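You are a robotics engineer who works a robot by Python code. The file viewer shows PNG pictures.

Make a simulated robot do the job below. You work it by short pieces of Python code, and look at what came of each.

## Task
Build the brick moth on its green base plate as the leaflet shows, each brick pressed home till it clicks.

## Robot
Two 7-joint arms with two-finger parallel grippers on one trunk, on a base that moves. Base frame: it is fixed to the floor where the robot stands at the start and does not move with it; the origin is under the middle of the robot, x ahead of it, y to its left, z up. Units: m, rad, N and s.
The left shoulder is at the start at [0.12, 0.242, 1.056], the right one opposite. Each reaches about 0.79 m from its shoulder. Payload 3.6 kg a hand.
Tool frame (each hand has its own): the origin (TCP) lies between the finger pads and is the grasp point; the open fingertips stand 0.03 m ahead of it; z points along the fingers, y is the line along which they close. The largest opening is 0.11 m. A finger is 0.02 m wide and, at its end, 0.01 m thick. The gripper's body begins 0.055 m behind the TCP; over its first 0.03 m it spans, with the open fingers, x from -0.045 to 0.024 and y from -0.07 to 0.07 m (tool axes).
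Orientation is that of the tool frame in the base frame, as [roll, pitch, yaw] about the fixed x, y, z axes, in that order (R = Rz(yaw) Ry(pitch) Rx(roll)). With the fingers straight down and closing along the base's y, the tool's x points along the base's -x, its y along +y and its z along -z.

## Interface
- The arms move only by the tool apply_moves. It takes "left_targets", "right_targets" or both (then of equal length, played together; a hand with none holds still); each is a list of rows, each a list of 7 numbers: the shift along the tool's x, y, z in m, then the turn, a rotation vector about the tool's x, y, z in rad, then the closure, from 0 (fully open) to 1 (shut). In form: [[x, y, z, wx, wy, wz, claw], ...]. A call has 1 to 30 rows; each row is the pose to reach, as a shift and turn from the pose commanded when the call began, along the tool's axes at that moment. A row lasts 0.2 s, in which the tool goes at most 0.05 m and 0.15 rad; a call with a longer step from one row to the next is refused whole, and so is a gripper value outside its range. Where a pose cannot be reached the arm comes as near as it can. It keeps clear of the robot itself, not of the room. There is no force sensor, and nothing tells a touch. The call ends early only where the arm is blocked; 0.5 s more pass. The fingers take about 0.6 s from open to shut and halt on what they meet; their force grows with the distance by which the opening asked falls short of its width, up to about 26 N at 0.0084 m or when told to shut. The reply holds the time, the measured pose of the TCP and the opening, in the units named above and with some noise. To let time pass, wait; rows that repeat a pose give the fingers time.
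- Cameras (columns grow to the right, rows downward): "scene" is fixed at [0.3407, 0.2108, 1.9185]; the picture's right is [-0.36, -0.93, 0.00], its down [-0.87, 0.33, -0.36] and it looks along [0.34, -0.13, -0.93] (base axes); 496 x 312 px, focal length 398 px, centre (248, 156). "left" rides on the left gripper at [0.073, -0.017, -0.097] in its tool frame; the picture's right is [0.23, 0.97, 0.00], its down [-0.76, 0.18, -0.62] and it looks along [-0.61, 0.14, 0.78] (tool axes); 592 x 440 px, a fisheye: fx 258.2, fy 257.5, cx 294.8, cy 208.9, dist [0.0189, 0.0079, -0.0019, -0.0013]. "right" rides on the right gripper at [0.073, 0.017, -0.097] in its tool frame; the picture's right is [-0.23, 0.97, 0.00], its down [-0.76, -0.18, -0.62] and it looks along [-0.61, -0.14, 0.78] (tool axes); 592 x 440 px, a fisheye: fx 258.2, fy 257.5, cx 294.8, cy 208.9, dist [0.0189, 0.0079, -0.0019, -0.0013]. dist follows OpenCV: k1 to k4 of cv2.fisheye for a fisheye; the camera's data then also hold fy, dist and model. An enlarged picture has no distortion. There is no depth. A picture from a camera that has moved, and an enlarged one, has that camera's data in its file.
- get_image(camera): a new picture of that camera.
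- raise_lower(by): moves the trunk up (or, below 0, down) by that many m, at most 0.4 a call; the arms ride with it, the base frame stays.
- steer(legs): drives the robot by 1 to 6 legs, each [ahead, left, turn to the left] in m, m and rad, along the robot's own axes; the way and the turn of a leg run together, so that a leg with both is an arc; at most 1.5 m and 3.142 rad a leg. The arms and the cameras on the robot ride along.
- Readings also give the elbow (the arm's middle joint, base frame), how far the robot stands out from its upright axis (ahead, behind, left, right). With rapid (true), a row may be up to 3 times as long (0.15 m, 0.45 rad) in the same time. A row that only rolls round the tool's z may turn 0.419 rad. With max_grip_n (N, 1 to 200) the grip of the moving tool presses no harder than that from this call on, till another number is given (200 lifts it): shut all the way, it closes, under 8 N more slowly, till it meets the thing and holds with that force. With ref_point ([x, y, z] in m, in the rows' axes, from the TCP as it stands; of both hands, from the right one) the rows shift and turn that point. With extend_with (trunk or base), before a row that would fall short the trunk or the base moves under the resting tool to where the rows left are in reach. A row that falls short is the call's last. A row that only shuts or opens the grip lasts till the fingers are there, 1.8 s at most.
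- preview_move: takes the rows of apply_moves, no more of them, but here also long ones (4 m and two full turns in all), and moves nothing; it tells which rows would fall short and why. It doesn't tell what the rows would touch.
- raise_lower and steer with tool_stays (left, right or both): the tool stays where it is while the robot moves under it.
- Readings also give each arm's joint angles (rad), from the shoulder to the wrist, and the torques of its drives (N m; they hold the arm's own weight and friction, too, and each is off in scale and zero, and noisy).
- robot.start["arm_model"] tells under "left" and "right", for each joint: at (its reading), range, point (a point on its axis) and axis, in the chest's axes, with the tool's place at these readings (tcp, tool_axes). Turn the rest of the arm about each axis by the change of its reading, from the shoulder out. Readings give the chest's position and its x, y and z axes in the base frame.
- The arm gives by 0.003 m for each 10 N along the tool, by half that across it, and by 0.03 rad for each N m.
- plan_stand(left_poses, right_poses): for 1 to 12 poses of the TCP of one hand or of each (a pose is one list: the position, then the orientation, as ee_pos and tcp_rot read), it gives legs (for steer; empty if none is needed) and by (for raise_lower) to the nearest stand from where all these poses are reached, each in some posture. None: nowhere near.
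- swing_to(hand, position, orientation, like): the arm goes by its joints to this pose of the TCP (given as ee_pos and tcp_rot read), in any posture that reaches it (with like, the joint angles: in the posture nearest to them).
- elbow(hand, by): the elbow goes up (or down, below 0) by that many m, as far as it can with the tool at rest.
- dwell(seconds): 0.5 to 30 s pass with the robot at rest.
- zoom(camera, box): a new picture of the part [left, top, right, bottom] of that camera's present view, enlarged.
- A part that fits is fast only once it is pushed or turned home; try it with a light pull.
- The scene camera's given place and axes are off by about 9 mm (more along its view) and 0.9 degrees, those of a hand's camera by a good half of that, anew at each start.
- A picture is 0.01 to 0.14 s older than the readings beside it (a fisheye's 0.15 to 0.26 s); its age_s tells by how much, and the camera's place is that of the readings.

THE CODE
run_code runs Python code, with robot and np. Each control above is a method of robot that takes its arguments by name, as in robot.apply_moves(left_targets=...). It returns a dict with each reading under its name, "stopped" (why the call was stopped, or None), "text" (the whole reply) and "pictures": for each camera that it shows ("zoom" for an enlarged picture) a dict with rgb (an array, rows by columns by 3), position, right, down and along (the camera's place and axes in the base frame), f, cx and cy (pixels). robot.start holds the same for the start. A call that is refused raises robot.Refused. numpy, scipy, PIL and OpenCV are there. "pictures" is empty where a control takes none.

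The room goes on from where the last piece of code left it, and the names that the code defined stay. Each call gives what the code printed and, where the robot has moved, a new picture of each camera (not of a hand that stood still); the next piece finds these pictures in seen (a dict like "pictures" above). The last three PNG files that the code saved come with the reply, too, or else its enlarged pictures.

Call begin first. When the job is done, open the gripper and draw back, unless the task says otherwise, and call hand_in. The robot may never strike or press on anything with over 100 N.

Request:
begin()

```text
The code runs in /workdir/runs/start0.
t: 0.0
left_ee_pos: [0.4172, 0.13, 1.0991]
left_tcp_rot: [3.141, 0.0, 3.141]
left_gripper_width: 0.11
left_joint angles: [2.414, 0.614, -1.442, 1.916, -1.803, 2.285, -2.564]
left_joint torques: [11.59, -0.36, 5.43, -2.86, 0.07, -0.24, 0.12]
left_elbow: [0.3522, 0.3987, 1.2063]
right_ee_pos: [0.3854, -0.1462, 1.1115]
right_tcp_rot: [3.141, -0.002, -3.14]
right_gripper_width: 0.1101
right_joint angles: [2.55, 0.686, -1.504, 2.002, -1.649, 2.227, -2.522]
right_joint torques: [11.07, -1.35, 4.78, -3.56, 0.01, -0.05, -0.04]
right_elbow: [0.3194, -0.418, 1.226]
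trunk travel left (down, up): [-0.175, 0.588]
robot x, y, heading: [-0.0009, -0.0057, 0.004]
stands out: [0.475, 0.271, 0.461, 0.479]
chest position: [0.1013, -0.0002, 1.0614]
chest axes: [[0.9595, 0.0, -0.2819], [0.0, 1.0, 0.0], [0.2819, 0.0, 0.9595]]
at 0 s; pictures: scene, right, left
```

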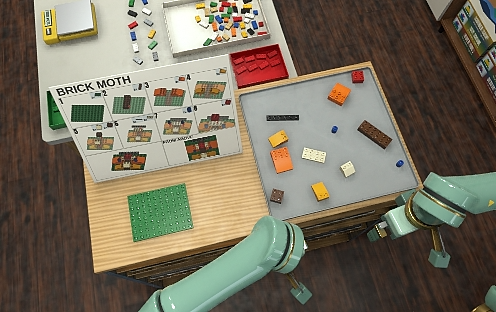

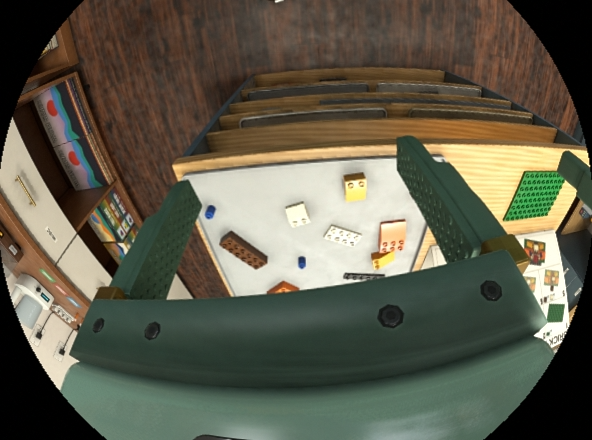

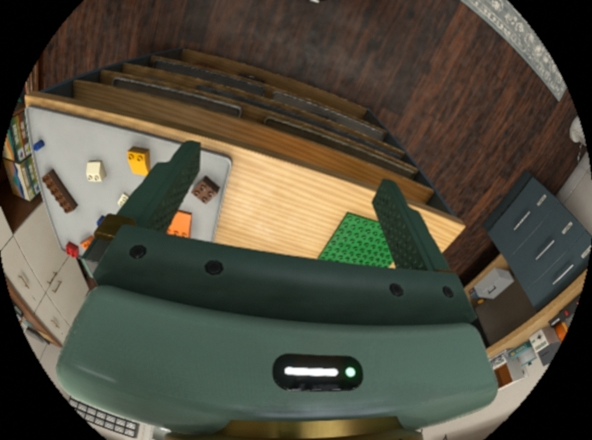

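```python
from PIL import Image
import cv2
def save(p,name,scale=1):
    im=Image.fromarray(p['rgb'] if isinstance(p,dict) else p)
    if scale!=1: im=im.resize((int(im.width*scale),int(im.height*scale)),Image.LANCZOS)
    im.save(name)
r=robot.zoom(camera='scene',box=[45,50,250,190])
p=r['pictures']['zoom']; print({k:(v if k!='rgb' else v.shape) for k,v in p.items()})
save(p,'a.png')
r=robot.zoom(camera='scene',box=[235,55,425,225]);save(r['pictures']['zoom'],'b.png')
print(r['text'])
print(robot.start.keys())
print(robot.start['arm_model'])
```

```text
{'position': array([0.3407, 0.2108, 1.9185]), 'right': array([-0.356 , -0.9345,  0.    ]), 'down': array([-0.8709,  0.3318, -0.3626]), 'along': array([ 0.3388, -0.1291, -0.932 ]), 'f': 887.4, 'cx': 472.0, 'cy': 236.2, 'age_s': 0.024, 'rgb': (312, 496, 3)}
1.84 times; it has an f, cx and cy of its own
dict_keys(['stopped', 'text', 't', 'left_ee_pos', 'left_tcp_rot', 'left_gripper_width', 'left_joint angles', 'left_joint torques', 'left_elbow', 'right_ee_pos', 'right_tcp_rot', 'right_gripper_width', 'right_joint angles', 'right_joint torques', 'right_elbow', 'trunk travel left (down, up)', 'robot x, y, heading', 'stands out', 'chest position', 'chest axes', 'pictures', 'arm_model'])
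{'left': {'at': [2.41396, 0.61366, -1.44182, 1.9155, -1.80362, 2.28499, -2.56459], 'range': [[-1.15192, 2.96706], [-0.40143, 2.56563], [-2.56563, 2.56563], [0.03491, 2.51327], [-2.86234, 2.86234], [-2.86234, 2.86234], [-3.00197, 3.00197]], 'point': [[0.0193, 0.1737, 0.0001], [0.0193, 0.2417, 0.0001], [0.0701, 0.2956, 0.0573], [0.1971, 0.3977, 0.2056], [0.2224, 0.3173, 0.2529], [0.2387, 0.1298, 0.3068], [0.2542, 0.1298, 0.2541]], 'axis': [[0.0, -1.0, 0.0], [-0.7472, 0.0, 0.6646], [-0.5434, -0.5759, -0.6108], [0.7902, -0.1051, -0.6038], [-0.0832, 0.9577, -0.2756], [0.3122, 0.7258, 0.613], [-0.2818, 0.0, 0.9595]], 'slides': [False, False, False, False, False, False, False], 'tcp': [0.2923, 0.1298, 0.1245], 'tool_axes': [[-0.9595, -0.0001, -0.2818], [-0.0001, 1.0, 0.0], [0.2818, 0.0, -0.9595]]}, 'right': {'at': [2.5508, 0.68679, -1.50465, 2.00224, -1.64986, 2.22634, -2.5227], 'range': [[-1.15192, 2.96706], [-0.40143, 2.56563], [-2.56563, 2.56563], [0.03491, 2.51327], [-2.86234, 2.86234], [-2.86234, 2.86234], [-3.00197, 3.00197]], 'point': [[0.0193, -0.1737, 0.0001], [0.0193, -0.2417, 0.0001], [0.0596, -0.301, 0.0603], [0.1622, -0.417, 0.217], [0.1855, -0.3354, 0.2632], [0.2031, -0.1462, 0.3106], [0.2186, -0.1462, 0.2578]], 'axis': [[0.0, -1.0, 0.0], [0.8308, 0.0, -0.5565], [0.4304, -0.634, 0.6425], [-0.8524, -0.0511, 0.5205], [0.0899, 0.9661, 0.2422], [-0.3415, 0.7053, -0.6213], [0.2814, 0.0001, -0.9596]], 'slides': [False, False, False, False, False, False, False], 'tcp': [0.2566, -0.1461, 0.1283], 'tool_axes': [[-0.9596, -0.0002, -0.2814], [-0.0003, 1.0, 0.0001], [0.2814, 0.0001, -0.9596]]}}
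at 0 s; pictures: a.png, b.png
```

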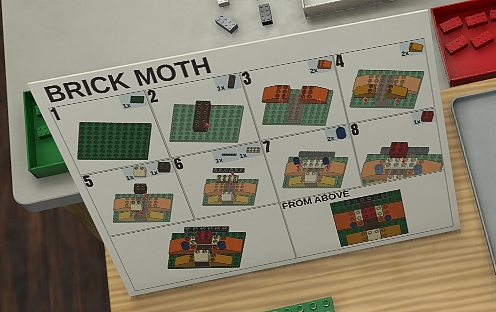

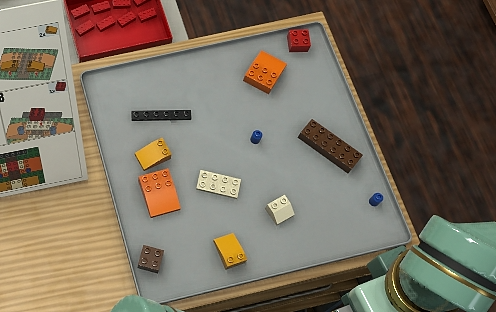

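```python
def z(cam,box):
    return robot.zoom(camera=cam,box=box)['pictures']['zoom']
def mont(ims,cols):
    h,w=ims[0].shape[:2]
    rows=(len(ims)+cols-1)//cols
    M=np.zeros((h*rows,w*cols,3),np.uint8)
    for i,im in enumerate(ims):
        M[(i//cols)*h:(i//cols)*h+im.shape[0],(i%cols)*w:(i%cols)*w+im.shape[1]]=im
    return M
def zc(cam,c,w=80,ar=312/496):
    return z(cam,[c[0]-w/2,c[1]-w*ar/2,c[0]+w/2,c[1]+w*ar/2])
cs=[(88,111),(129,102),(171,94),(212,86),(100,139),(139,132),(177,124),(216,118),(128,161),(202,148)]
L=[zc('scene',c,56) for c in cs]
print(L[0]['rgb'].shape,L[0]['f'])
save(mont([l['rgb'] for l in L[:4]],2),'a.png',1.5)
save(mont([l['rgb'] for l in L[4:8]],2),'b.png',1.5)
save(mont([l['rgb'] for l in L[8:]],2),'c.png',1.8)
```

```text
(312, 496, 3) 3526.7
at 0 s; pictures: a.png, b.png, c.png
```

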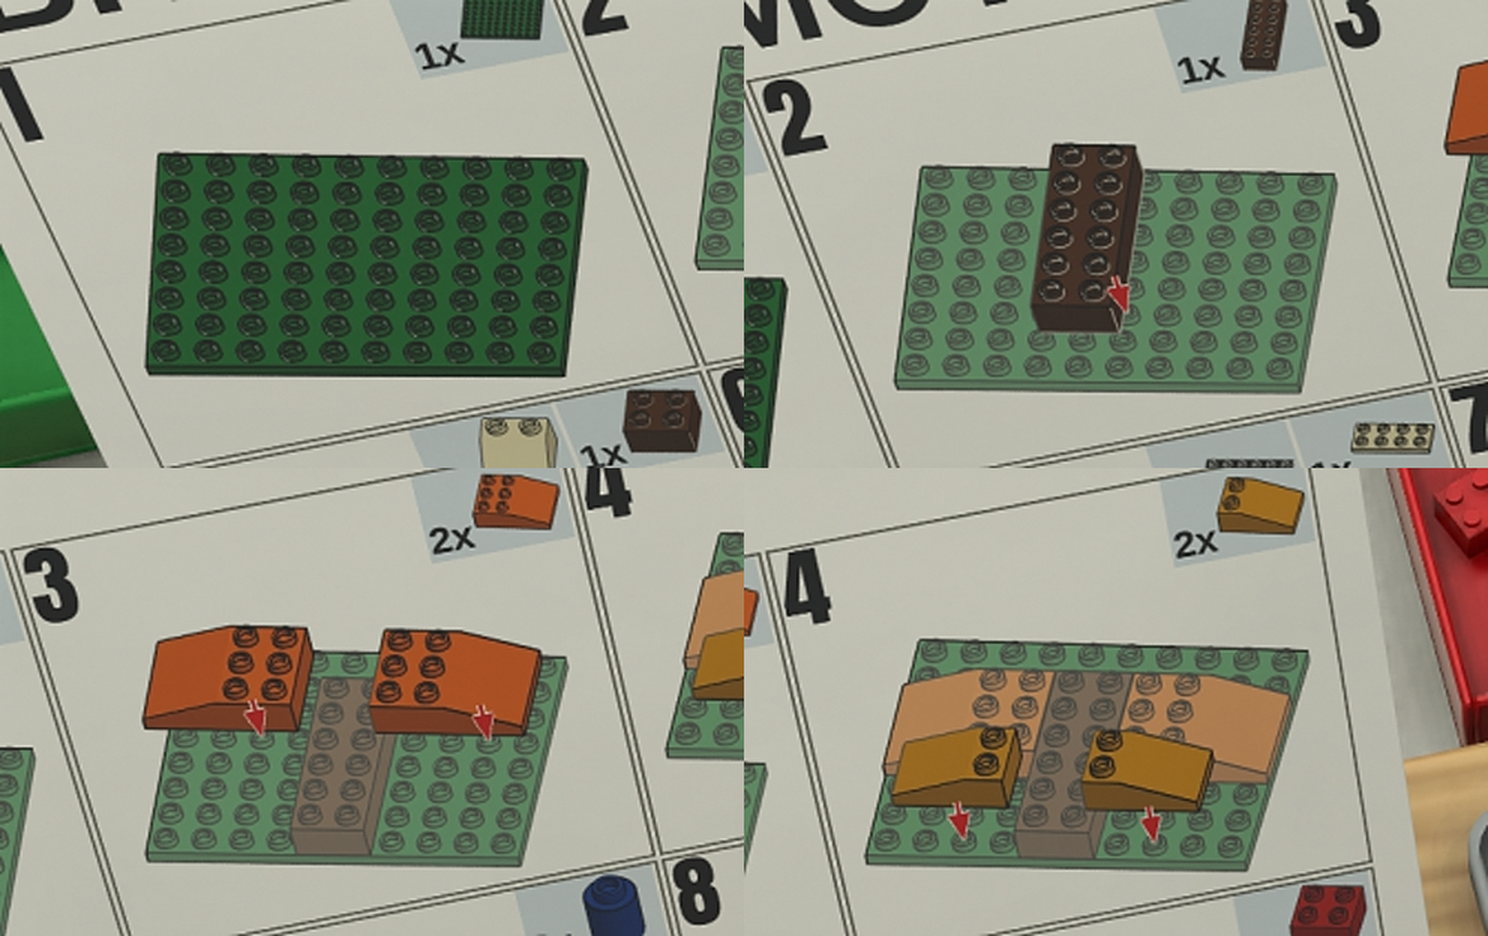

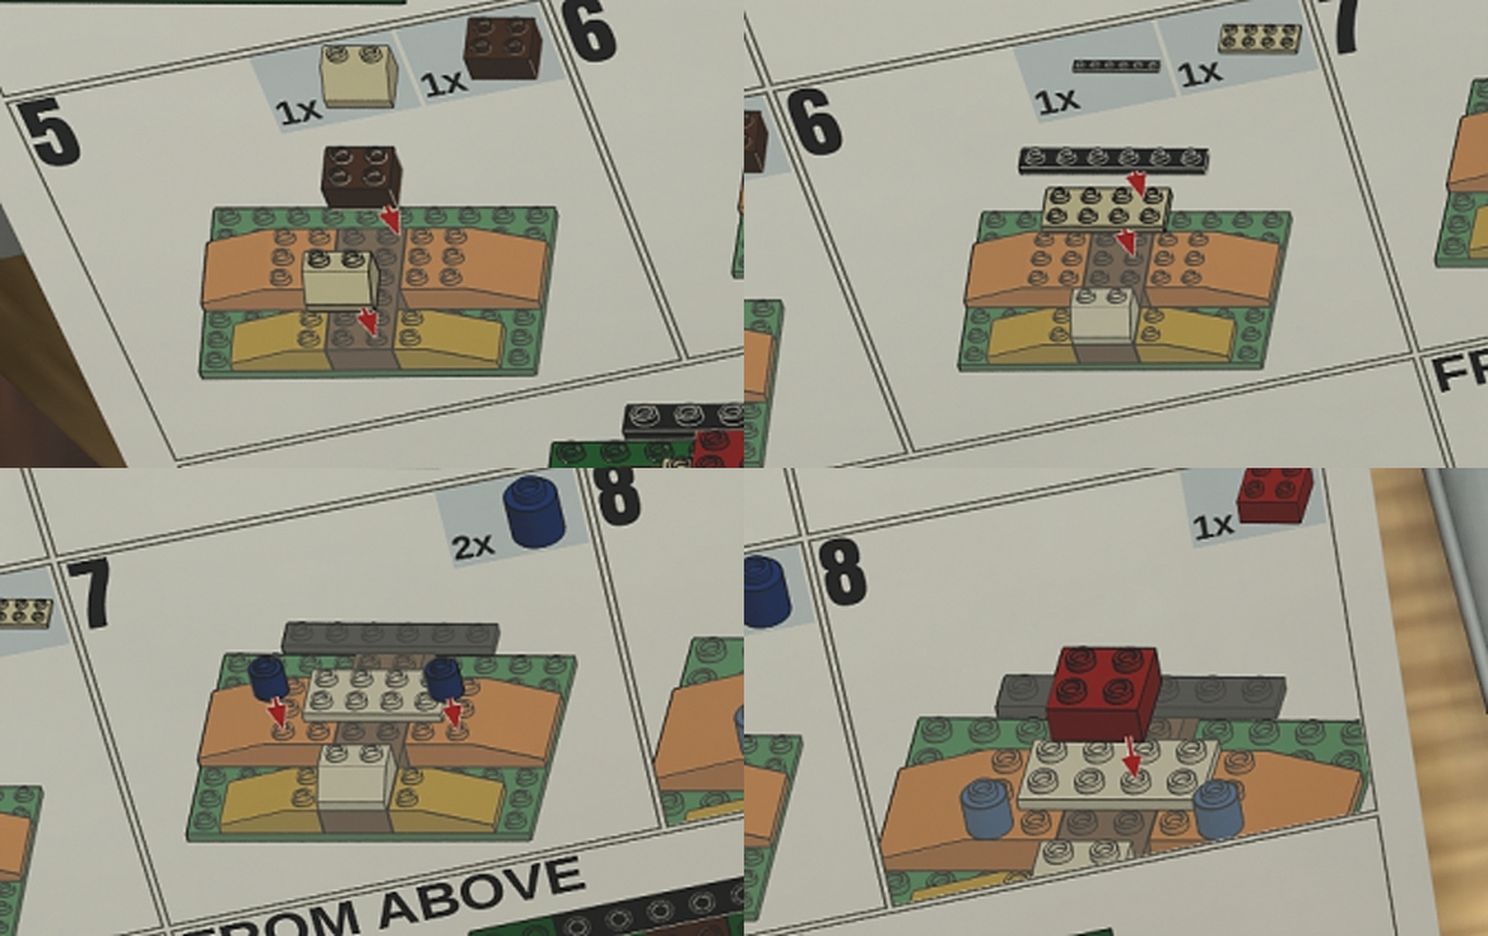

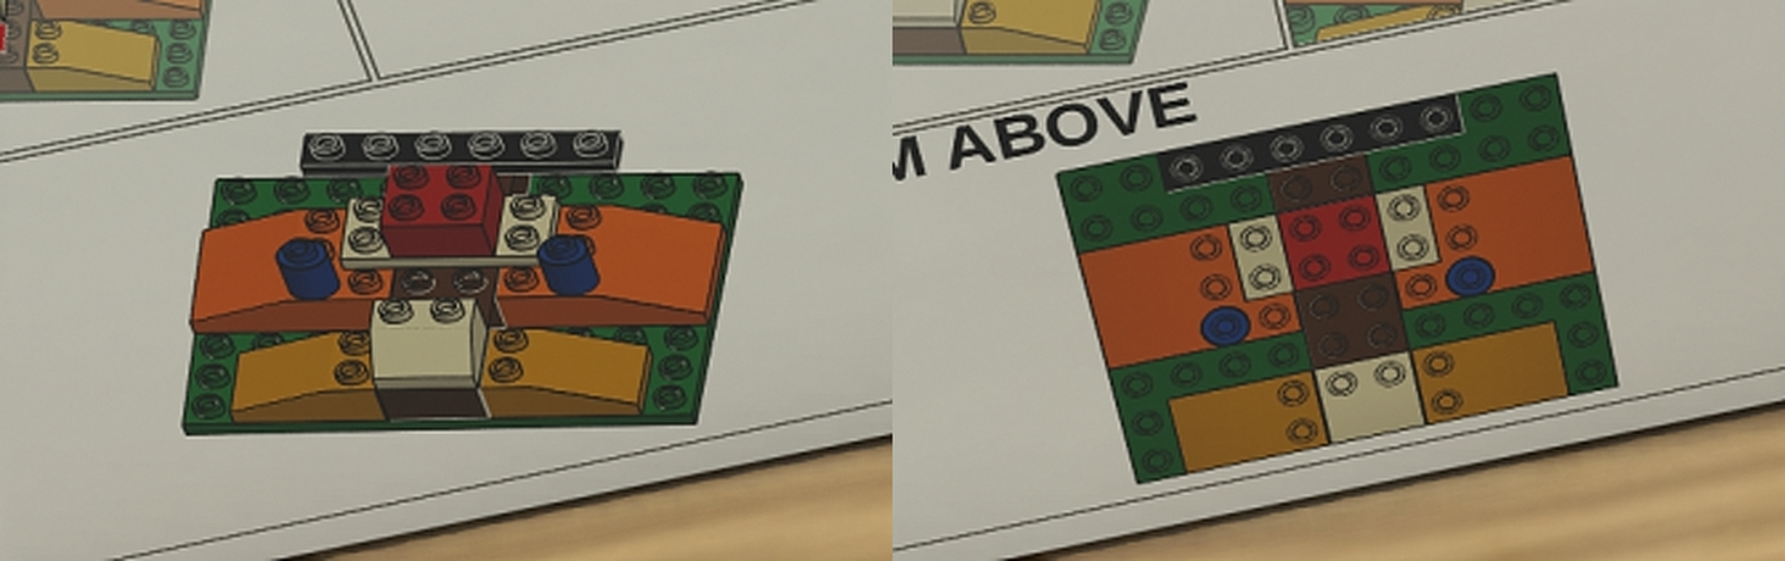

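```python
p=zc('scene',(160,212),110); save(p,'a.png',2)
cs=[(283,125),(283,158),(320,160),(345,92),(375,135),(335,182),(280,190),(395,160)]
L=[zc('scene',c,66) for c in cs]
save(mont([l['rgb'] for l in L[:4]],2),'b.png',1.4)
save(mont([l['rgb'] for l in L[4:8]],2),'c.png',1.4)
```

```text
at 0 s; pictures: a.png, b.png, c.png
```

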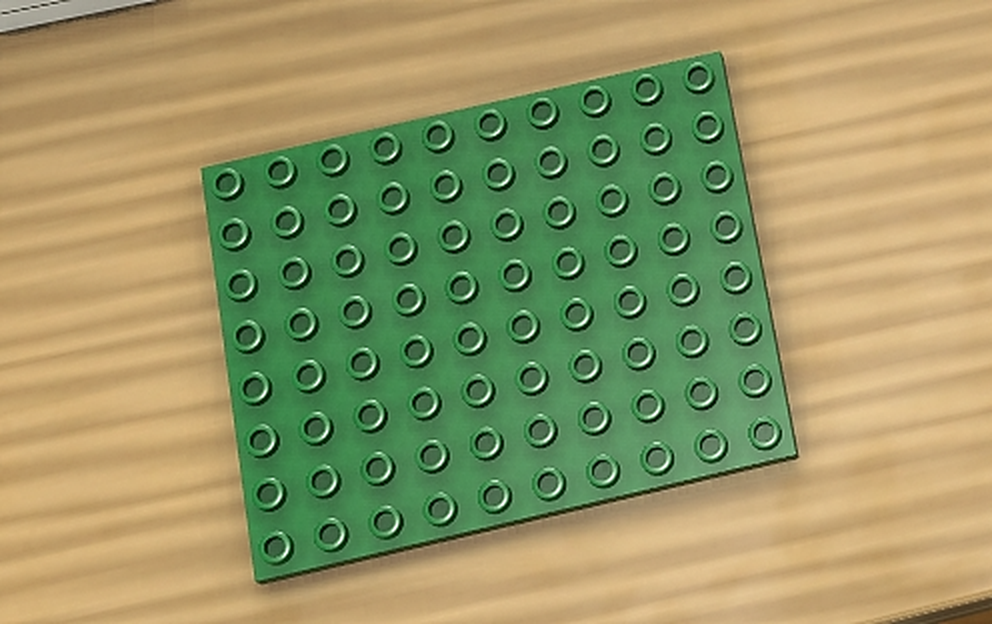

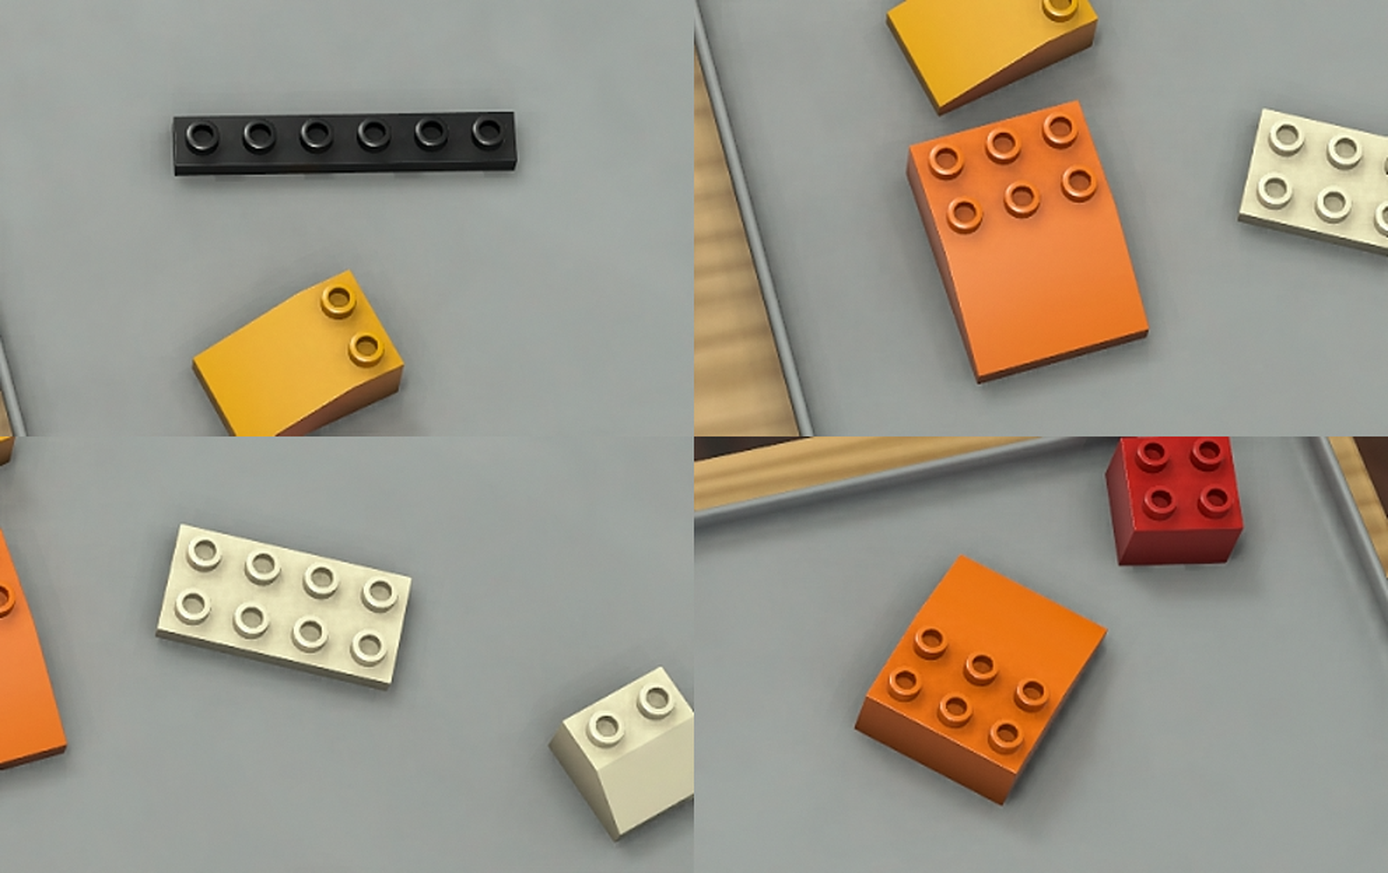

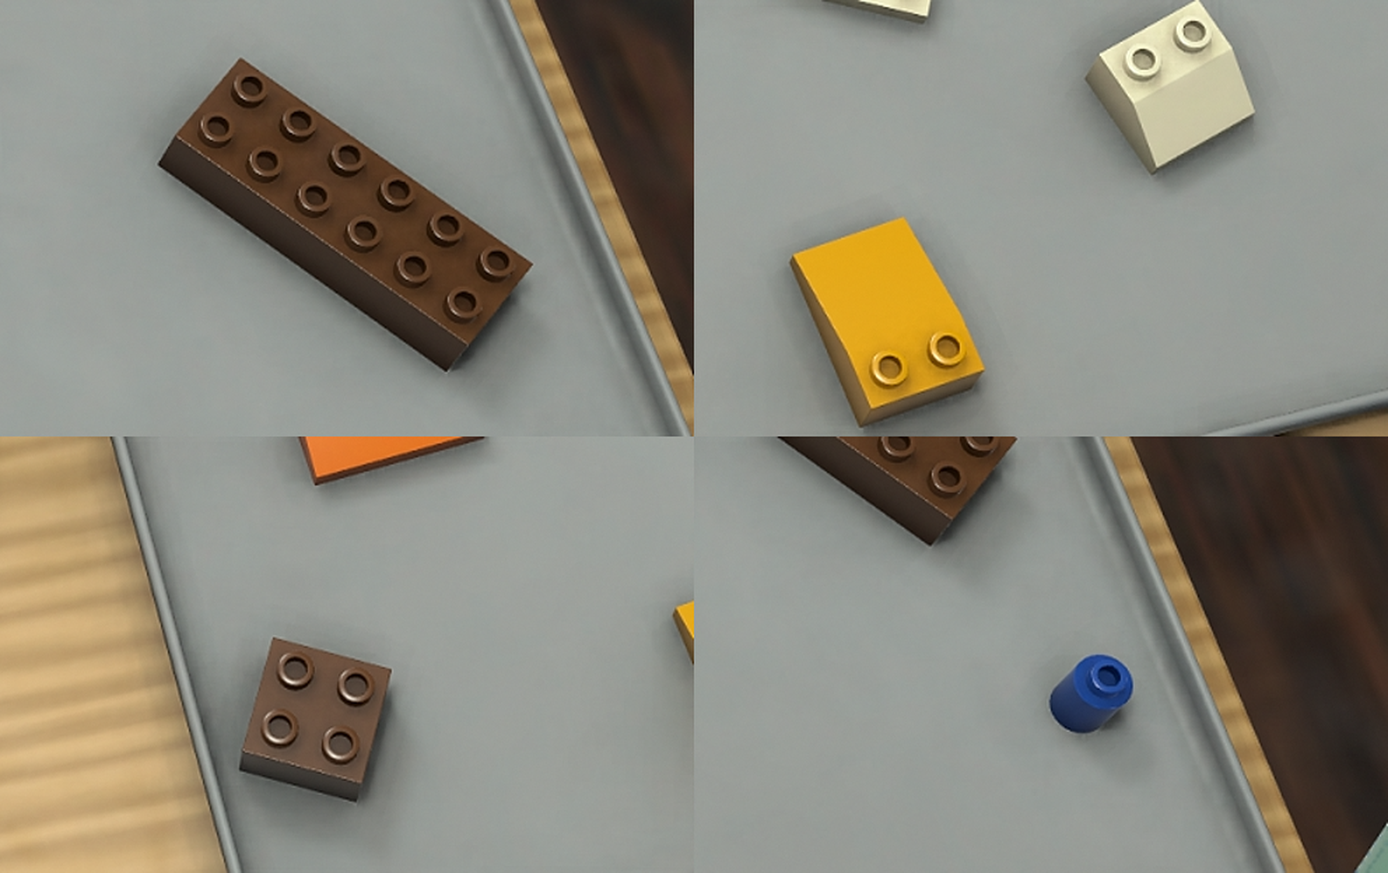

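```python
from scipy.spatial.transform import Rotation as Rot
np.set_printoptions(precision=4,suppress=True,linewidth=160)
def Rrpy(r): return Rot.from_euler('xyz',r).as_matrix()
def rpy(R): return Rot.from_matrix(R).as_euler('xyz')
for i in range(3):
    r=robot.get_image(camera='left'); print(r['text']); print(r.keys())
p=r['pictures']['left']; print({k:(v if k!='rgb' else v.shape) for k,v in p.items()})
for i in range(3):
    r=robot.dwell(seconds=0.5); print(r['left_ee_pos'],r['left_tcp_rot'],r['left_gripper_width'],r['robot x, y, heading'],r['chest position'],r['left_joint torques'])
print(r['text'])
p=z('left',[300,190,420,280]);print({k:(v if k!='rgb' else v.shape) for k,v in p.items()}); save(p,'a.png',1.5)
```

```text
taken
dict_keys(['stopped', 'text', 'taken', 'pictures'])
taken
dict_keys(['stopped', 'text', 'taken', 'pictures'])
taken
dict_keys(['stopped', 'text', 'taken', 'pictures'])
{'position': array([0.3446, 0.1118, 1.1968]), 'right': array([-0.2272,  0.9738,  0.0005]), 'down': array([0.7622, 0.1775, 0.6225]), 'along': array([ 0.6061,  0.1417, -0.7827]), 'f': 258.2, 'cx': 294.8, 'cy': 208.9, 'fy': 257.5, 'dist': array([ 0.0189,  0.0079, -0.0019, -0.0013]), 'model': 'fisheye', 'age_s': 0.222, 'rgb': (440, 592, 3)}
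[0.4169, 0.1302, 1.0995] [3.141, -0.002, 3.141] 0.11 [-0.0009, -0.0057, 0.004] [0.1013, -0.0002, 1.0614] [11.91, 0.4, 5.34, -3.19, 0.12, -0.19, 0.07]
[0.4176, 0.1302, 1.0989] [3.141, -0.002, 3.141] 0.11 [-0.0009, -0.0057, 0.004] [0.1014, -0.0002, 1.0614] [11.31, -0.53, 5.56, -2.93, 0.07, -0.21, 0.12]
[0.4175, 0.1302, 1.0989] [3.141, -0.002, 3.141] 0.11 [-0.0009, -0.0057, 0.004] [0.1013, -0.0002, 1.0614] [11.5, -0.41, 5.39, -3.14, 0.08, -0.21, 0.13]
t: 1.5
left_ee_pos: [0.4175, 0.1302, 1.0989]
left_tcp_rot: [3.141, -0.002, 3.141]
left_gripper_width: 0.11
left_joint angles: [2.414, 0.614, -1.443, 1.915, -1.803, 2.285, -2.566]
left_joint torques: [11.5, -0.41, 5.39, -3.14, 0.08, -0.21, 0.13]
left_elbow: [0.349, 0.3956, 1.2012]
right_ee_pos: [0.3858, -0.1461, 1.111]
right_tcp_rot: [3.141, -0.002, -3.14]
right_gripper_width: 0.1101
right_joint angles: [2.552, 0.686, -1.504, 2.0, -1.649, 2.227, -2.524]
right_joint torques: [11.09, -1.08, 4.79, -3.59, 0.01, -0.05, -0.05]
right_elbow: [0.3194, -0.418, 1.226]
trunk travel left (down, up): [-0.175, 0.588]
robot x, y, heading: [-0.0009, -0.0057, 0.004]
stands out: [0.476, 0.271, 0.461, 0.479]
chest position: [0.1013, -0.0002, 1.0614]
chest axes: [[0.9595, 0.0, -0.2819], [0.0, 1.0, 0.0], [0.2819, 0.0, 0.9595]]
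{'position': array([0.345 , 0.112 , 1.1968]), 'right': array([-0.2271,  0.9738,  0.0007]), 'down': array([0.7627, 0.1775, 0.622 ]), 'along': array([ 0.6055,  0.1417, -0.7831]), 'f': 1142.6, 'cx': -23.0, 'cy': 166.1, 'age_s': 0.25, 'rgb': (592, 592, 3)}
at 2 s; pictures: scene, a.png
```

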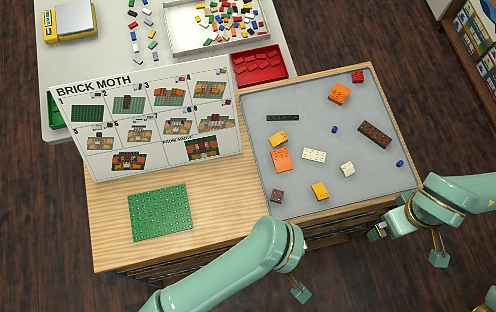

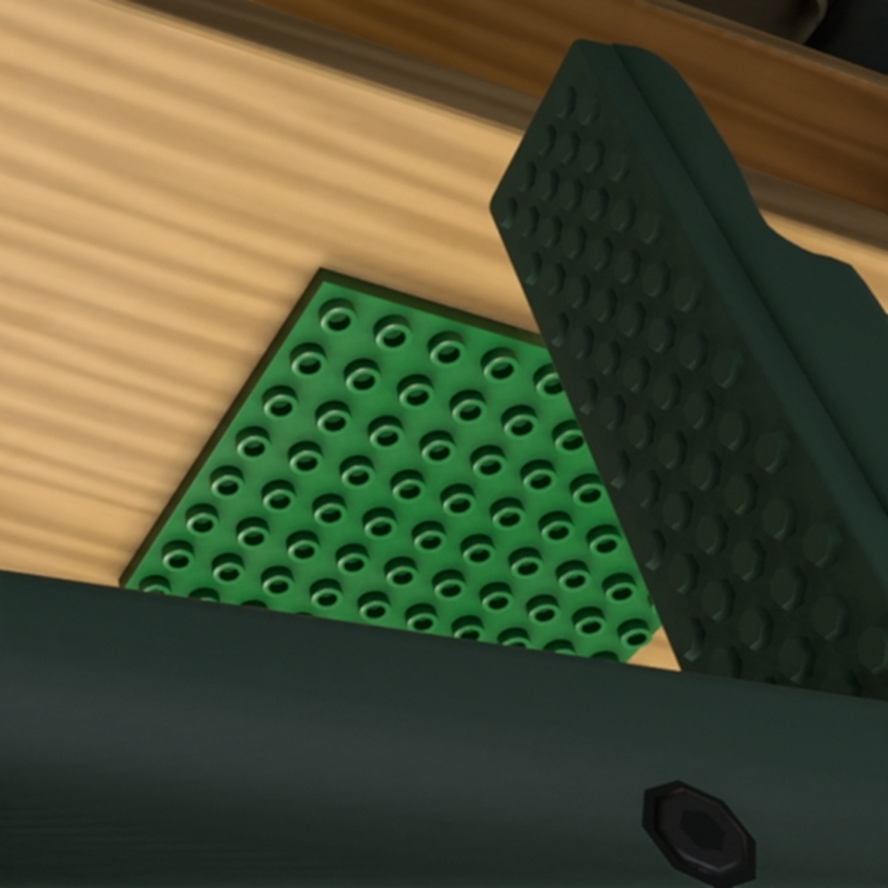

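```python
def ray(p,u,v):
    if p.get('model')=='fisheye':
        K=np.array([[p['f'],0,p['cx']],[0,p['fy'],p['cy']],[0,0,1]])
        x,y=cv2.fisheye.undistortPoints(np.array([[[u,v]]],float),K,np.array(p['dist']))[0,0]
    else:
        x=(u-p['cx'])/p['f']; y=(v-p['cy'])/p['f']
    d=p['along']+x*p['right']+y*p['down']
    return np.array(p['position']),d/np.linalg.norm(d)
def tri(rays):
    A=np.zeros((3,3));b=np.zeros(3)
    for o,d in rays:
        M=np.eye(3)-np.outer(d,d);A+=M;b+=M@o
    X=np.linalg.solve(A,b)
    return X,[np.linalg.norm((np.eye(3)-np.outer(d,d))@(X-o)) for o,d in rays]
def onz(p,u,v,zz):
    o,d=ray(p,u,v); return o+d*(zz-o[2])/d[2]
ps=zc('scene',(160,212),110)
X,e=tri([ray(p,325/1.5,281/1.5),ray(ps,797/2,455/2)]);print(X,e)
zt=X[2]
C=[onz(ps,u/2,v/2,zt) for u,v in [(257,580),(797,455),(721,52),(202,168)]]
print(np.array(C)); print([np.linalg.norm(C[i]-C[(i+1)%4]) for i in range(4)])
sc=seen['scene']
for n,(u,v) in dict(tabNL=(95,272),tabNR=(424,191),tabFR=(371,61),red=(358,76),or1=(339,94),black=(283,118),y1=(278,138),or2=(282,159),cream=(314,155),blue1=(334,130),brown6=(375,134),blue2=(399,164),cslope=(348,169),y2=(320,191),brown2=(277,196),leafNL=(95,183),leafNR=(243,152)).items():
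    print(n,onz(sc,u,v,zt))
```

```text
[0.5888 0.2683 0.8622] [np.float64(0.006393241546387219), np.float64(0.006393241546387336)]
[[0.606  0.4315 0.8622]
 [0.5848 0.2733 0.8622]
 [0.7114 0.2566 0.8622]
 [0.7323 0.4151 0.8622]]
[np.float64(0.1596920025908212), np.float64(0.12770621943936464), np.float64(0.15984429761703747), np.float64(0.12740352876646047)]
tabNL [0.5666 0.5433 0.8622]
tabNR [ 0.4557 -0.3514  0.8622]
tabFR [ 0.8862 -0.41    0.8622]
red [ 0.8514 -0.3473  0.8622]
or1 [ 0.8149 -0.2649  0.8622]
black [ 0.8005 -0.0751  0.8622]
y1 [ 0.746  -0.0367  0.8622]
or2 [ 0.6818 -0.0224  0.8622]
cream [ 0.6606 -0.1123  0.8622]
blue1 [ 0.7114 -0.1992  0.8622]
brown6 [ 0.6573 -0.3052  0.8622]
blue2 [ 0.5502 -0.3254  0.8622]
cslope [ 0.588  -0.1842  0.8622]
y2 [ 0.5576 -0.0839  0.8622]
brown2 [0.5865 0.0321 0.8622]
leafNL [0.8007 0.4896 0.8622]
leafNR [0.7412 0.0735 0.8622]
at 2 s; pictures: 031_zoom.png
```

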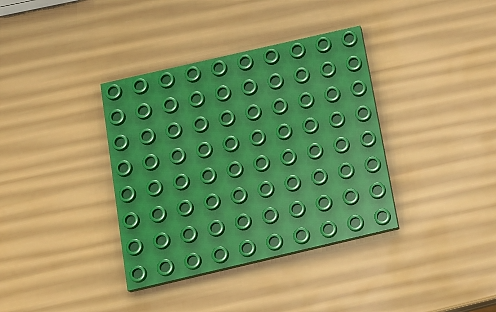

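```python
sc=seen['scene']
for u,v in [(440,22),(470,80),(495,125),(432,10)]: print('shelf',onz(sc,u,v,0))
pl=robot.start['pictures']['left']
for u,v in [(485,222),(525,172),(470,10),(560,100)]: print('left things',onz(pl,u,v,0))
pr=robot.start['pictures']['right']
for u,v in [(80,75),(120,200),(190,295),(75,50)]: print('right things',onz(pr,u,v,0))
for u,v in [(252,75),(445,70)]: print('cab base',onz(pr,u,v,0))
def Rdown(yaw): # yaw: direction of tool -x in base
    return Rrpy([np.pi,0,np.pi+yaw])
def pose(p,yaw): return list(p)+list(rpy(Rdown(yaw)))
for yaw in [-0.13,-0.13+np.pi/2,-0.13-np.pi/2]:
    print('L plate',yaw,robot.plan_stand(left_poses=[pose([0.66,0.345,0.9],yaw),pose([0.66,0.345,1.0],yaw)])['text'])
    print('R plate',yaw,robot.plan_stand(right_poses=[pose([0.66,0.345,0.9],yaw),pose([0.66,0.345,1.0],yaw)])['text'])
print('L red',robot.plan_stand(left_poses=[pose([0.85,-0.34,0.89],-0.3)])['text'])
print('R red',robot.plan_stand(right_poses=[pose([0.85,-0.34,0.89],-0.3)])['text'])
```

```text
shelf [ 1.4308 -1.4267  0.    ]
shelf [ 1.0223 -1.3756  0.    ]
shelf [ 0.7351 -1.3486  0.    ]
shelf [ 1.5259 -1.428   0.    ]
left things [1.0691 1.7552 0.    ]
left things [0.5866 1.8162 0.    ]
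left things [-0.0733  0.8551  0.    ]
left things [0.0201 1.7749 0.    ]
right things [ 0.0723 -1.2737  0.    ]
right things [ 0.9004 -1.4867  0.    ]
right things [ 2.0176 -1.5251  0.    ]
right things [-0.0701 -1.2379  0.    ]
cab base [ 0.4453 -0.3609  0.    ]
cab base [0.5694 0.5607 0.    ]
L plate -0.13 legs: [[0.075, 0.075, 0.0]]
by: 0.0
R plate -0.13 legs: [[0.15, 0.225, 0.0], [0.0, 0.0, 0.262]]
by: 0.0
L plate 1.4407963267948967 legs: [[0.075, 0.075, 0.0]]
by: 0.0
R plate 1.4407963267948967 legs: [[0.15, 0.225, 0.0], [0.0, 0.0, 0.262]]
by: 0.0
L plate -1.7007963267948965 legs: [[0.075, 0.075, 0.0]]
by: 0.0
R plate -1.7007963267948965 legs: [[0.15, 0.225, 0.0], [0.0, 0.0, 0.262]]
by: 0.0
L red legs: [[0.15, -0.3, 0.0], [0.0, 0.0, -0.524]]
by: -0.1
R red legs: [[0.225, 0.0, 0.0], [0.0, 0.0, 0.262]]
by: 0.0
at 2 s; pictures: scene
```

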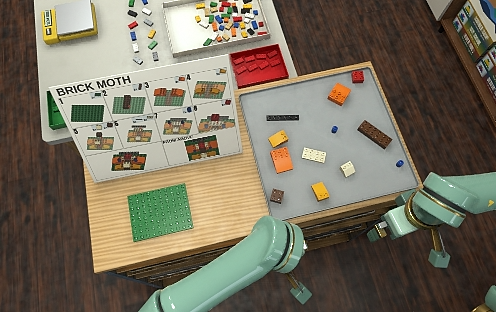

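```python
r=robot.steer(legs=[[0,0,-0.128],[0.10,0.44,0]]); print(r['text'])
```

```text
t: 4.7
left_ee_pos: [0.588, 0.5013, 1.0977]
left_tcp_rot: [-3.141, -0.002, 3.012]
left_gripper_width: 0.11
left_joint angles: [2.414, 0.614, -1.442, 1.915, -1.803, 2.285, -2.566]
left_joint torques: [11.55, -1.03, 5.5, -2.67, 0.07, -0.24, 0.16]
left_elbow: [0.5527, 0.7768, 1.2047]
right_ee_pos: [0.5189, 0.2319, 1.1121]
right_tcp_rot: [-3.139, -0.004, 3.014]
right_gripper_width: 0.1101
right_joint angles: [2.552, 0.686, -1.504, 2.002, -1.649, 2.227, -2.524]
right_joint torques: [11.12, -0.64, 4.88, -3.58, 0.02, -0.06, -0.05]
right_elbow: [0.4168, -0.0313, 1.2243]
trunk travel left (down, up): [-0.175, 0.588]
robot x, y, heading: [0.1555, 0.4244, -0.13]
stands out: [0.476, 0.29, 0.463, 0.478]
chest position: [0.2577, 0.4147, 1.0621]
chest axes: [[0.9513, -0.1244, -0.2821], [0.1294, 0.9916, -0.0012], [0.2799, -0.0353, 0.9594]]
at 5 s; pictures: scene, right, left
```

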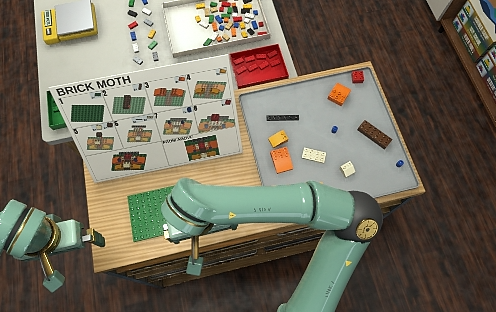

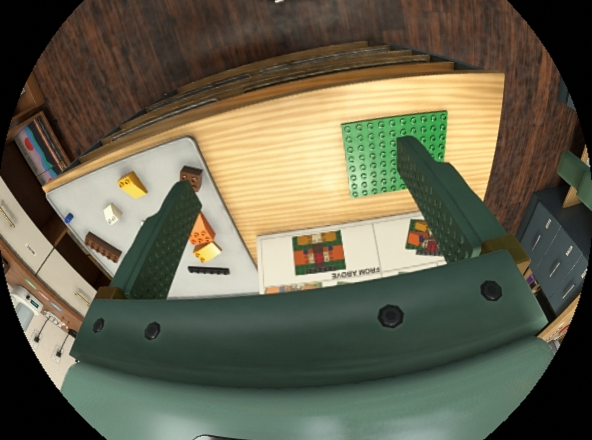

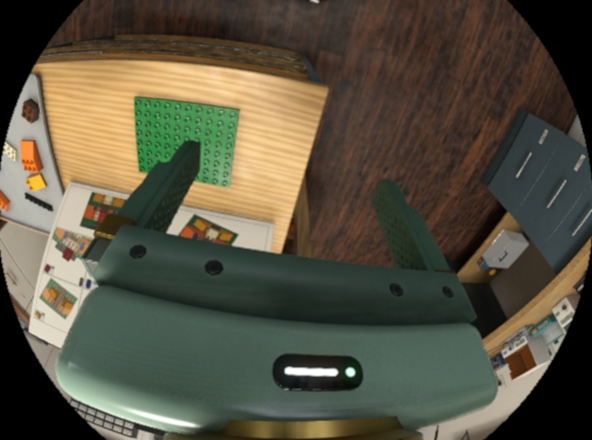

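```python
cmd={}; grip={'left':0.0,'right':0.0}; last={}
def meas(n=4):
    rs=[robot.dwell(seconds=0.5) for _ in range(n)]
    out={}
    for h in ('left','right'):
        P=np.mean([r[h+'_ee_pos'] for r in rs],0)
        R=Rot.from_euler('xyz',[r[h+'_tcp_rot'] for r in rs]).mean().as_matrix()
        out[h]=(P,R); out[h+'_w']=np.mean([r[h+'_gripper_width'] for r in rs])
        out[h+'_tq']=np.mean([r[h+'_joint torques'] for r in rs],0); out[h+'_q']=np.mean([r[h+'_joint angles'] for r in rs],0)
    out['base']=np.array(rs[-1]['robot x, y, heading']); out['raw']=rs[-1]
    last.update(out); return out
def sync(hands=('left','right')):
    m=meas()
    for h in hands: cmd[h]=(m[h][0].copy(),m[h][1].copy())
    return m
def rows_to(h,P,R,g=None,step=0.03,rstep=0.12,hold=0):
    p0,R0=cmd[h]
    d=R0.T@(np.array(P)-p0); w=Rot.from_matrix(R0.T@R).as_rotvec()
    n=int(max(1,np.ceil(np.linalg.norm(d)/step-1e-9),np.ceil(np.linalg.norm(w)/rstep-1e-9)))
    g=grip[h] if g is None else g
    rows=[[float(x) for x in list(d*(i+1)/n)+list(w*(i+1)/n)+[g]] for i in range(n)]
    return rows+[rows[-1]]*hold
class Stop(Exception): pass
def goto(h,P=None,R=None,g=None,step=0.03,rstep=0.12,hold=0,quiet=True,**kw):
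    P=cmd[h][0] if P is None else np.array(P,float); R=cmd[h][1] if R is None else R
    while True:
        rows=rows_to(h,P,R,g,step,rstep,hold); done=len(rows)<=30; rows=rows[:30]
        r=robot.apply_moves(**{h+'_targets':rows},**kw)
        p0,R0=cmd[h]; l=rows[-1]
        cmd[h]=(p0+R0@np.array(l[:3]),R0@Rot.from_rotvec(l[3:6]).as_matrix()); grip[h]=l[6]
        last['r']=r
        e=np.array(r[h+'_ee_pos'])-cmd[h][0]
        if r['stopped'] or 'short' in r['text']:
            print(r['text']); raise Stop(str(r['stopped']))
        if done: break
    if not quiet: print(h,'pos',r[h+'_ee_pos'],'err mm',e*1e3,'w',r[h+'_gripper_width'],'q',r[h+'_joint angles'])
    return r
def prev(h,P,R):
    return robot.preview_move(**{h+'_targets':rows_to(h,P,R,step=0.05,rstep=0.15)[:30]})['text']
sync()
Y0=-0.13
print(prev('left',[0.55,0.75,1.1],cmd['left'][1]))
print(prev('right',[0.66,0.345,1.0],Rdown(Y0)))
goto('left',[0.55,0.75,1.1],quiet=False)
goto('right',[0.66,0.345,1.0],Rdown(Y0),quiet=False)
for dy in (np.pi/2,-np.pi/2):
    print(dy,prev('right',[0.66,0.345,0.92],Rdown(Y0+dy)))
```

```text
left hand would fall short: row 5, 6 (row 5: joint 1, 7 at its end (1 is at the shoulder); short by 0.038 m and 0.0 rad; another posture of the arm reaches the last pose; with extend_with the robot looks for a place from which the rows are in reach)
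every row is in reach
t: 8.9
left_ee_pos: [0.5616, 0.6701, 1.0982]
left_tcp_rot: [3.141, -0.002, 3.012]
left_gripper_width: 0.11
left_joint angles: [2.944, 1.126, -1.979, 2.119, -1.747, 2.339, -3.012]
left_joint torques: [6.63, -6.62, 4.88, -3.35, -0.01, -0.2, 0.16]
left_elbow: [0.4229, 0.9065, 1.1931]
left hand out of reach, approached as far as the arm can: row 7 (row 7: joint 1, 7 at its end (1 is at the shoulder); short by 0.024 m and 0.0 rad)
right_ee_pos: [0.5193, 0.2306, 1.1113]
right_tcp_rot: [-3.141, -0.004, 3.014]
right_gripper_width: 0.1101
right_joint angles: [2.548, 0.686, -1.506, 2.002, -1.649, 2.225, -2.522]
right_joint torques: [11.48, -1.0, 4.8, -3.64, 0.01, -0.05, -0.05]
right_elbow: [0.4208, -0.0327, 1.2271]
left joints allow a turn about the tool's z of: [0.0, -6.109]
trunk travel left (down, up): [-0.175, 0.588]
robot x, y, heading: [0.1568, 0.4263, -0.129]
stands out: [0.443, 0.291, 0.583, 0.479]
chest position: [0.2562, 0.4115, 1.0625]
chest axes: [[0.9517, -0.124, -0.2808], [0.1291, 0.9916, -0.0001], [0.2784, -0.0361, 0.9598]]
Traceback (most recent call last):
  File "code8", line 44, in <module>
    goto('left',[0.55,0.75,1.1],quiet=False)
    ~~~~^^^^^^^^^^^^^^^^^^^^^^^^^^^^^^^^^^^^
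  File "code8", line 34, in goto
    print(r['text']); raise Stop(str(r['stopped']))
                      ^^^^^^^^^^^^^^^^^^^^^^^^^^^^^
Stop: None
at 9 s; pictures: scene, left
```

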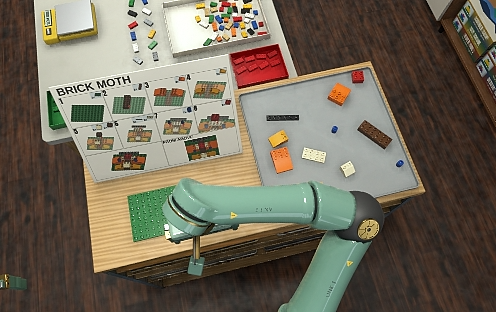

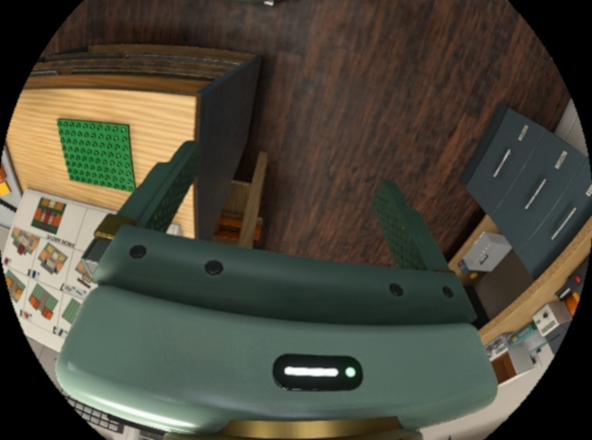

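```python
sync()
goto('right',[0.66,0.345,1.0],Rdown(Y0),quiet=False)
for dy in (np.pi/2,-np.pi/2):
    print(dy,prev('right',[0.66,0.345,0.92],Rdown(Y0+dy)))
print(last['r']['text'])
p=z('right',[200,60,380,240]);save(p,'a.png',1.5);print({k:(v if k!='rgb' else v.shape) for k,v in p.items()})
```

```text
right pos [0.6595, 0.3451, 1.0006] err mm [-0.5  0.1  0.6] w 0.1101 q [2.251, 0.232, -1.653, 1.55, -1.815, 1.939, -2.464]
1.5707963267948966 right hand would fall short: row 5, 6, 7, 8, 9, 10, 11 (row 5: joint 7 at its end (1 is at the shoulder); short by 0.004 m and 0.07 rad; another posture of the arm reaches the last pose; with extend_with the robot looks for a place from which the rows are in reach)
-1.5707963267948966 every row is in reach
t: 13.7
left_ee_pos: [0.562, 0.6699, 1.098]
left_tcp_rot: [3.141, -0.002, 3.012]
left_gripper_width: 0.11
left_joint angles: [2.944, 1.124, -1.977, 2.119, -1.747, 2.34, -3.012]
left_joint torques: [7.1, -5.89, 4.72, -3.47, 0.12, -0.17, 0.12]
left_elbow: [0.4229, 0.9065, 1.1931]
right_ee_pos: [0.6595, 0.3451, 1.0006]
right_tcp_rot: [-3.141, -0.004, 3.014]
right_gripper_width: 0.1101
right_joint angles: [2.251, 0.232, -1.653, 1.55, -1.815, 1.939, -2.464]
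right_joint torques: [16.73, 1.32, 6.64, -1.92, 0.13, 0.03, -0.01]
right_elbow: [0.5234, 0.0907, 1.1757]
right joints allow a turn about the tool's z of: [5.934, -0.524]
trunk travel left (down, up): [-0.175, 0.588]
robot x, y, heading: [0.1568, 0.4263, -0.129]
stands out: [0.568, 0.291, 0.583, 0.345]
chest position: [0.2565, 0.4115, 1.0624]
chest axes: [[0.9516, -0.124, -0.2811], [0.1292, 0.9916, -0.0001], [0.2788, -0.0362, 0.9597]]
{'position': array([0.5888, 0.3719, 1.0974]), 'right': array([ 0.3507,  0.9365, -0.0011]), 'down': array([ 0.7329, -0.2737,  0.6229]), 'along': array([ 0.5831, -0.2193, -0.7823]), 'f': 725.1, 'cx': 313.0, 'cy': 496.4, 'age_s': 0.236, 'rgb': (592, 592, 3)}
at 14 s; pictures: scene, right, a.png
```

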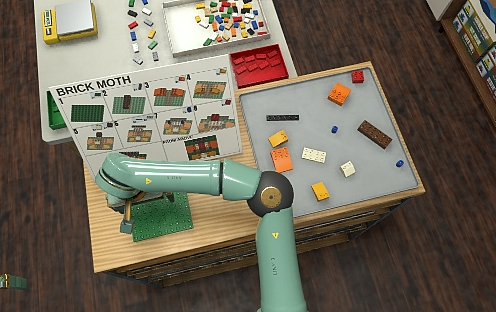

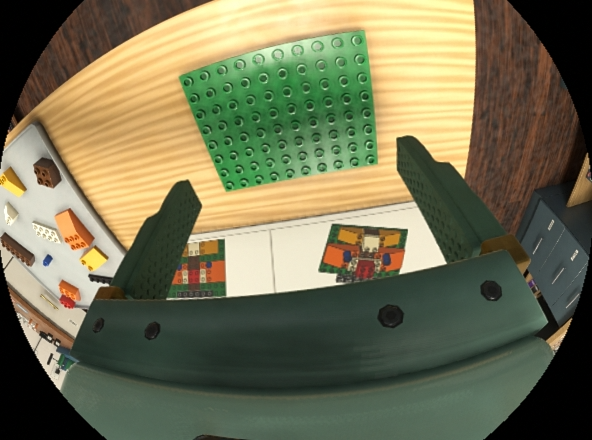

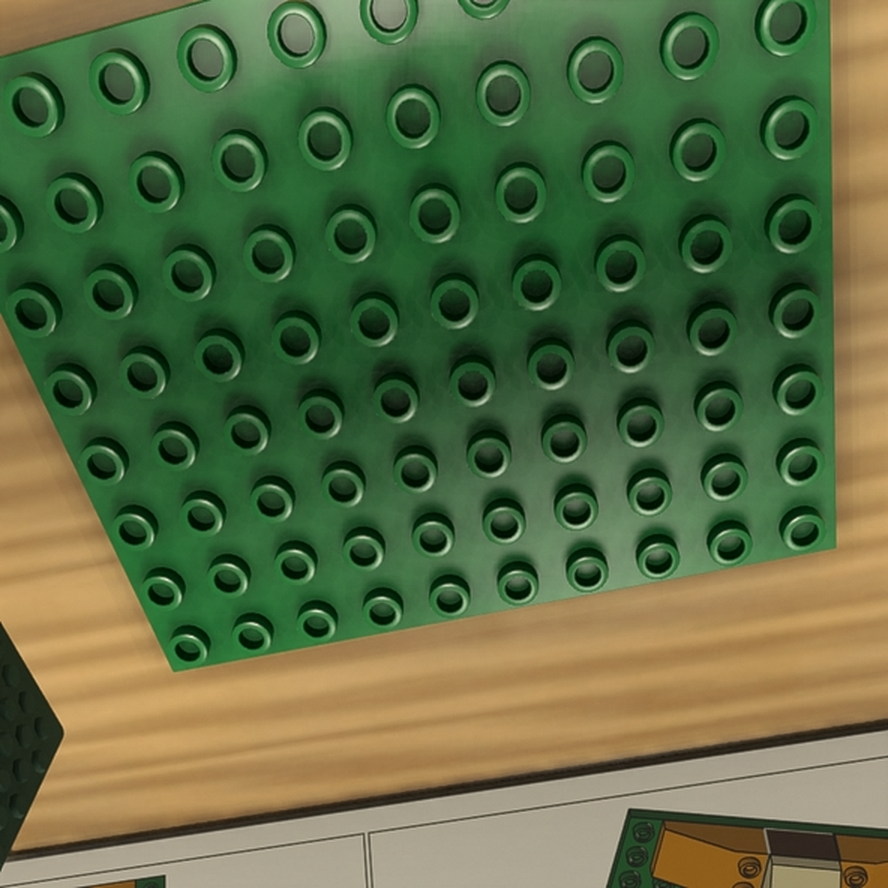

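```python
import pickle
from scipy.optimize import least_squares
from scipy import ndimage as ndi
def T_(P,R):
    T=np.eye(4);T[:3,:3]=R;T[:3,3]=P;return T
def inv(T):
    o=np.eye(4);o[:3,:3]=T[:3,:3].T;o[:3,3]=-T[:3,:3].T@T[:3,3];return o
def tf(T,X): return np.asarray(X)@T[:3,:3].T+T[:3,3]
def se3(x): return T_(x[:3],Rot.from_rotvec(x[3:6]).as_matrix())
def camT(p): 
    R=np.stack([p['right'],p['down'],p['along']],1); U,_,V=np.linalg.svd(R); return T_(p['position'],U@V)
HE={}
m=meas(8)
for h in ('left','right'):
    Ts=[inv(T_(*m[h]))@camT(z(h,[280,180,320,220])) for _ in range(6)]
    HE[h]=T_(np.mean([t[:3,3] for t in Ts],0),Rot.from_matrix([t[:3,:3] for t in Ts]).mean().as_matrix())
    print(HE[h])
HE0={k:v.copy() for k,v in HE.items()}
KF=np.array([[258.2,0,294.8],[0,257.5,208.9],[0,0,1]]);DF=np.array([0.0189,0.0079,-0.0019,-0.0013])
def fishproj(Xc):
    Xc=np.atleast_2d(Xc); r=np.hypot(Xc[:,0],Xc[:,1])+1e-12; th=np.arctan2(r,Xc[:,2])
    td=th*(1+DF[0]*th**2+DF[1]*th**4+DF[2]*th**6+DF[3]*th**8)
    return np.stack([KF[0,0]*td*Xc[:,0]/r+KF[0,2],KF[1,1]*td*Xc[:,1]/r+KF[1,2]],1)
def shot(h,X,Tt=None,margin=6):
    """zoomed picture covering world points X"""
    if Tt is None: Tt=T_(*last[h])
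    uv=fishproj(tf(inv(Tt@HE[h]),X))
    lo=uv.min(0)-margin;hi=uv.max(0)+margin
    box=[float(max(0,lo[0])),float(max(0,lo[1])),float(min(592,hi[0])),float(min(440,hi[1]))]
    p=z(h,box)
    return dict(rgb=p['rgb'],f=p['f'],cx=p['cx'],cy=p['cy'],h=h,Tt=Tt.copy(),w=last[h+'_w'],q=last[h+'_q'].copy())
def vT(v): return v['Tc'] if 'Tc' in v else v['Tt']@HE[v['h']]
def pin(v,Xc): return np.stack([v['f']*Xc[...,0]/Xc[...,2]+v['cx'],v['f']*Xc[...,1]/Xc[...,2]+v['cy']],-1)
def vproj(v,X): return pin(v,tf(inv(vT(v)),X))
def vray(v,u,w):
    T=vT(v); d=T[:3,:3]@np.array([(u-v['cx'])/v['f'],(w-v['cy'])/v['f'],1]); return T[:3,3],d/np.linalg.norm(d)
def Tz(x,y,zz,yaw): return T_([x,y,zz],Rot.from_euler('z',yaw).as_matrix())
# plate frame: origin at centre of top face, x = rows (away), y = left
TP=Tz(0.662,0.34,0.8622,Y0)
PC=np.array([[sx*.064,sy*.08,0] for sx,sy in [(-1,1),(-1,-1),(1,-1),(1,1)]])
v0=shot('right',tf(TP,PC),margin=12)
def overlay(v,pts,scale=1.6,col=(255,0,255),im=None,rad=1):
    if im is None: im=cv2.resize(v['rgb'],None,fx=scale,fy=scale,interpolation=cv2.INTER_CUBIC)
    for u,w in pts:
        if np.isfinite(u) and abs(u)<5000 and abs(w)<5000: cv2.circle(im,(int((u*scale-.5)*16),int((w*scale-.5)*16)),int(rad*16),col,-1,cv2.LINE_AA,4)
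    return im
save(overlay(v0,vproj(v0,tf(TP,PC)),rad=3),'a.png'); print(v0['f'],vproj(v0,tf(TP,PC)))
p=z('right',[280,120,330,170]);save(p,'b.png',1.5)
```

```text
[[ 0.2273 -0.7613 -0.6073  0.0729]
 [ 0.9738  0.178   0.1413 -0.0168]
 [ 0.0006 -0.6235  0.7818 -0.0975]
 [ 0.      0.      0.      1.    ]]
[[-0.2287 -0.7593 -0.6093  0.0739]
 [ 0.9735 -0.1785 -0.1429  0.0175]
 [-0.0003 -0.6258  0.78   -0.0965]
 [ 0.      0.      0.      1.    ]]
561.8 [[511.0994 114.6925]
 [ 67.3067 240.7196]
 [196.1855 521.7043]
 [519.4184 457.4829]]
at 18 s; pictures: scene, a.png, b.png
```

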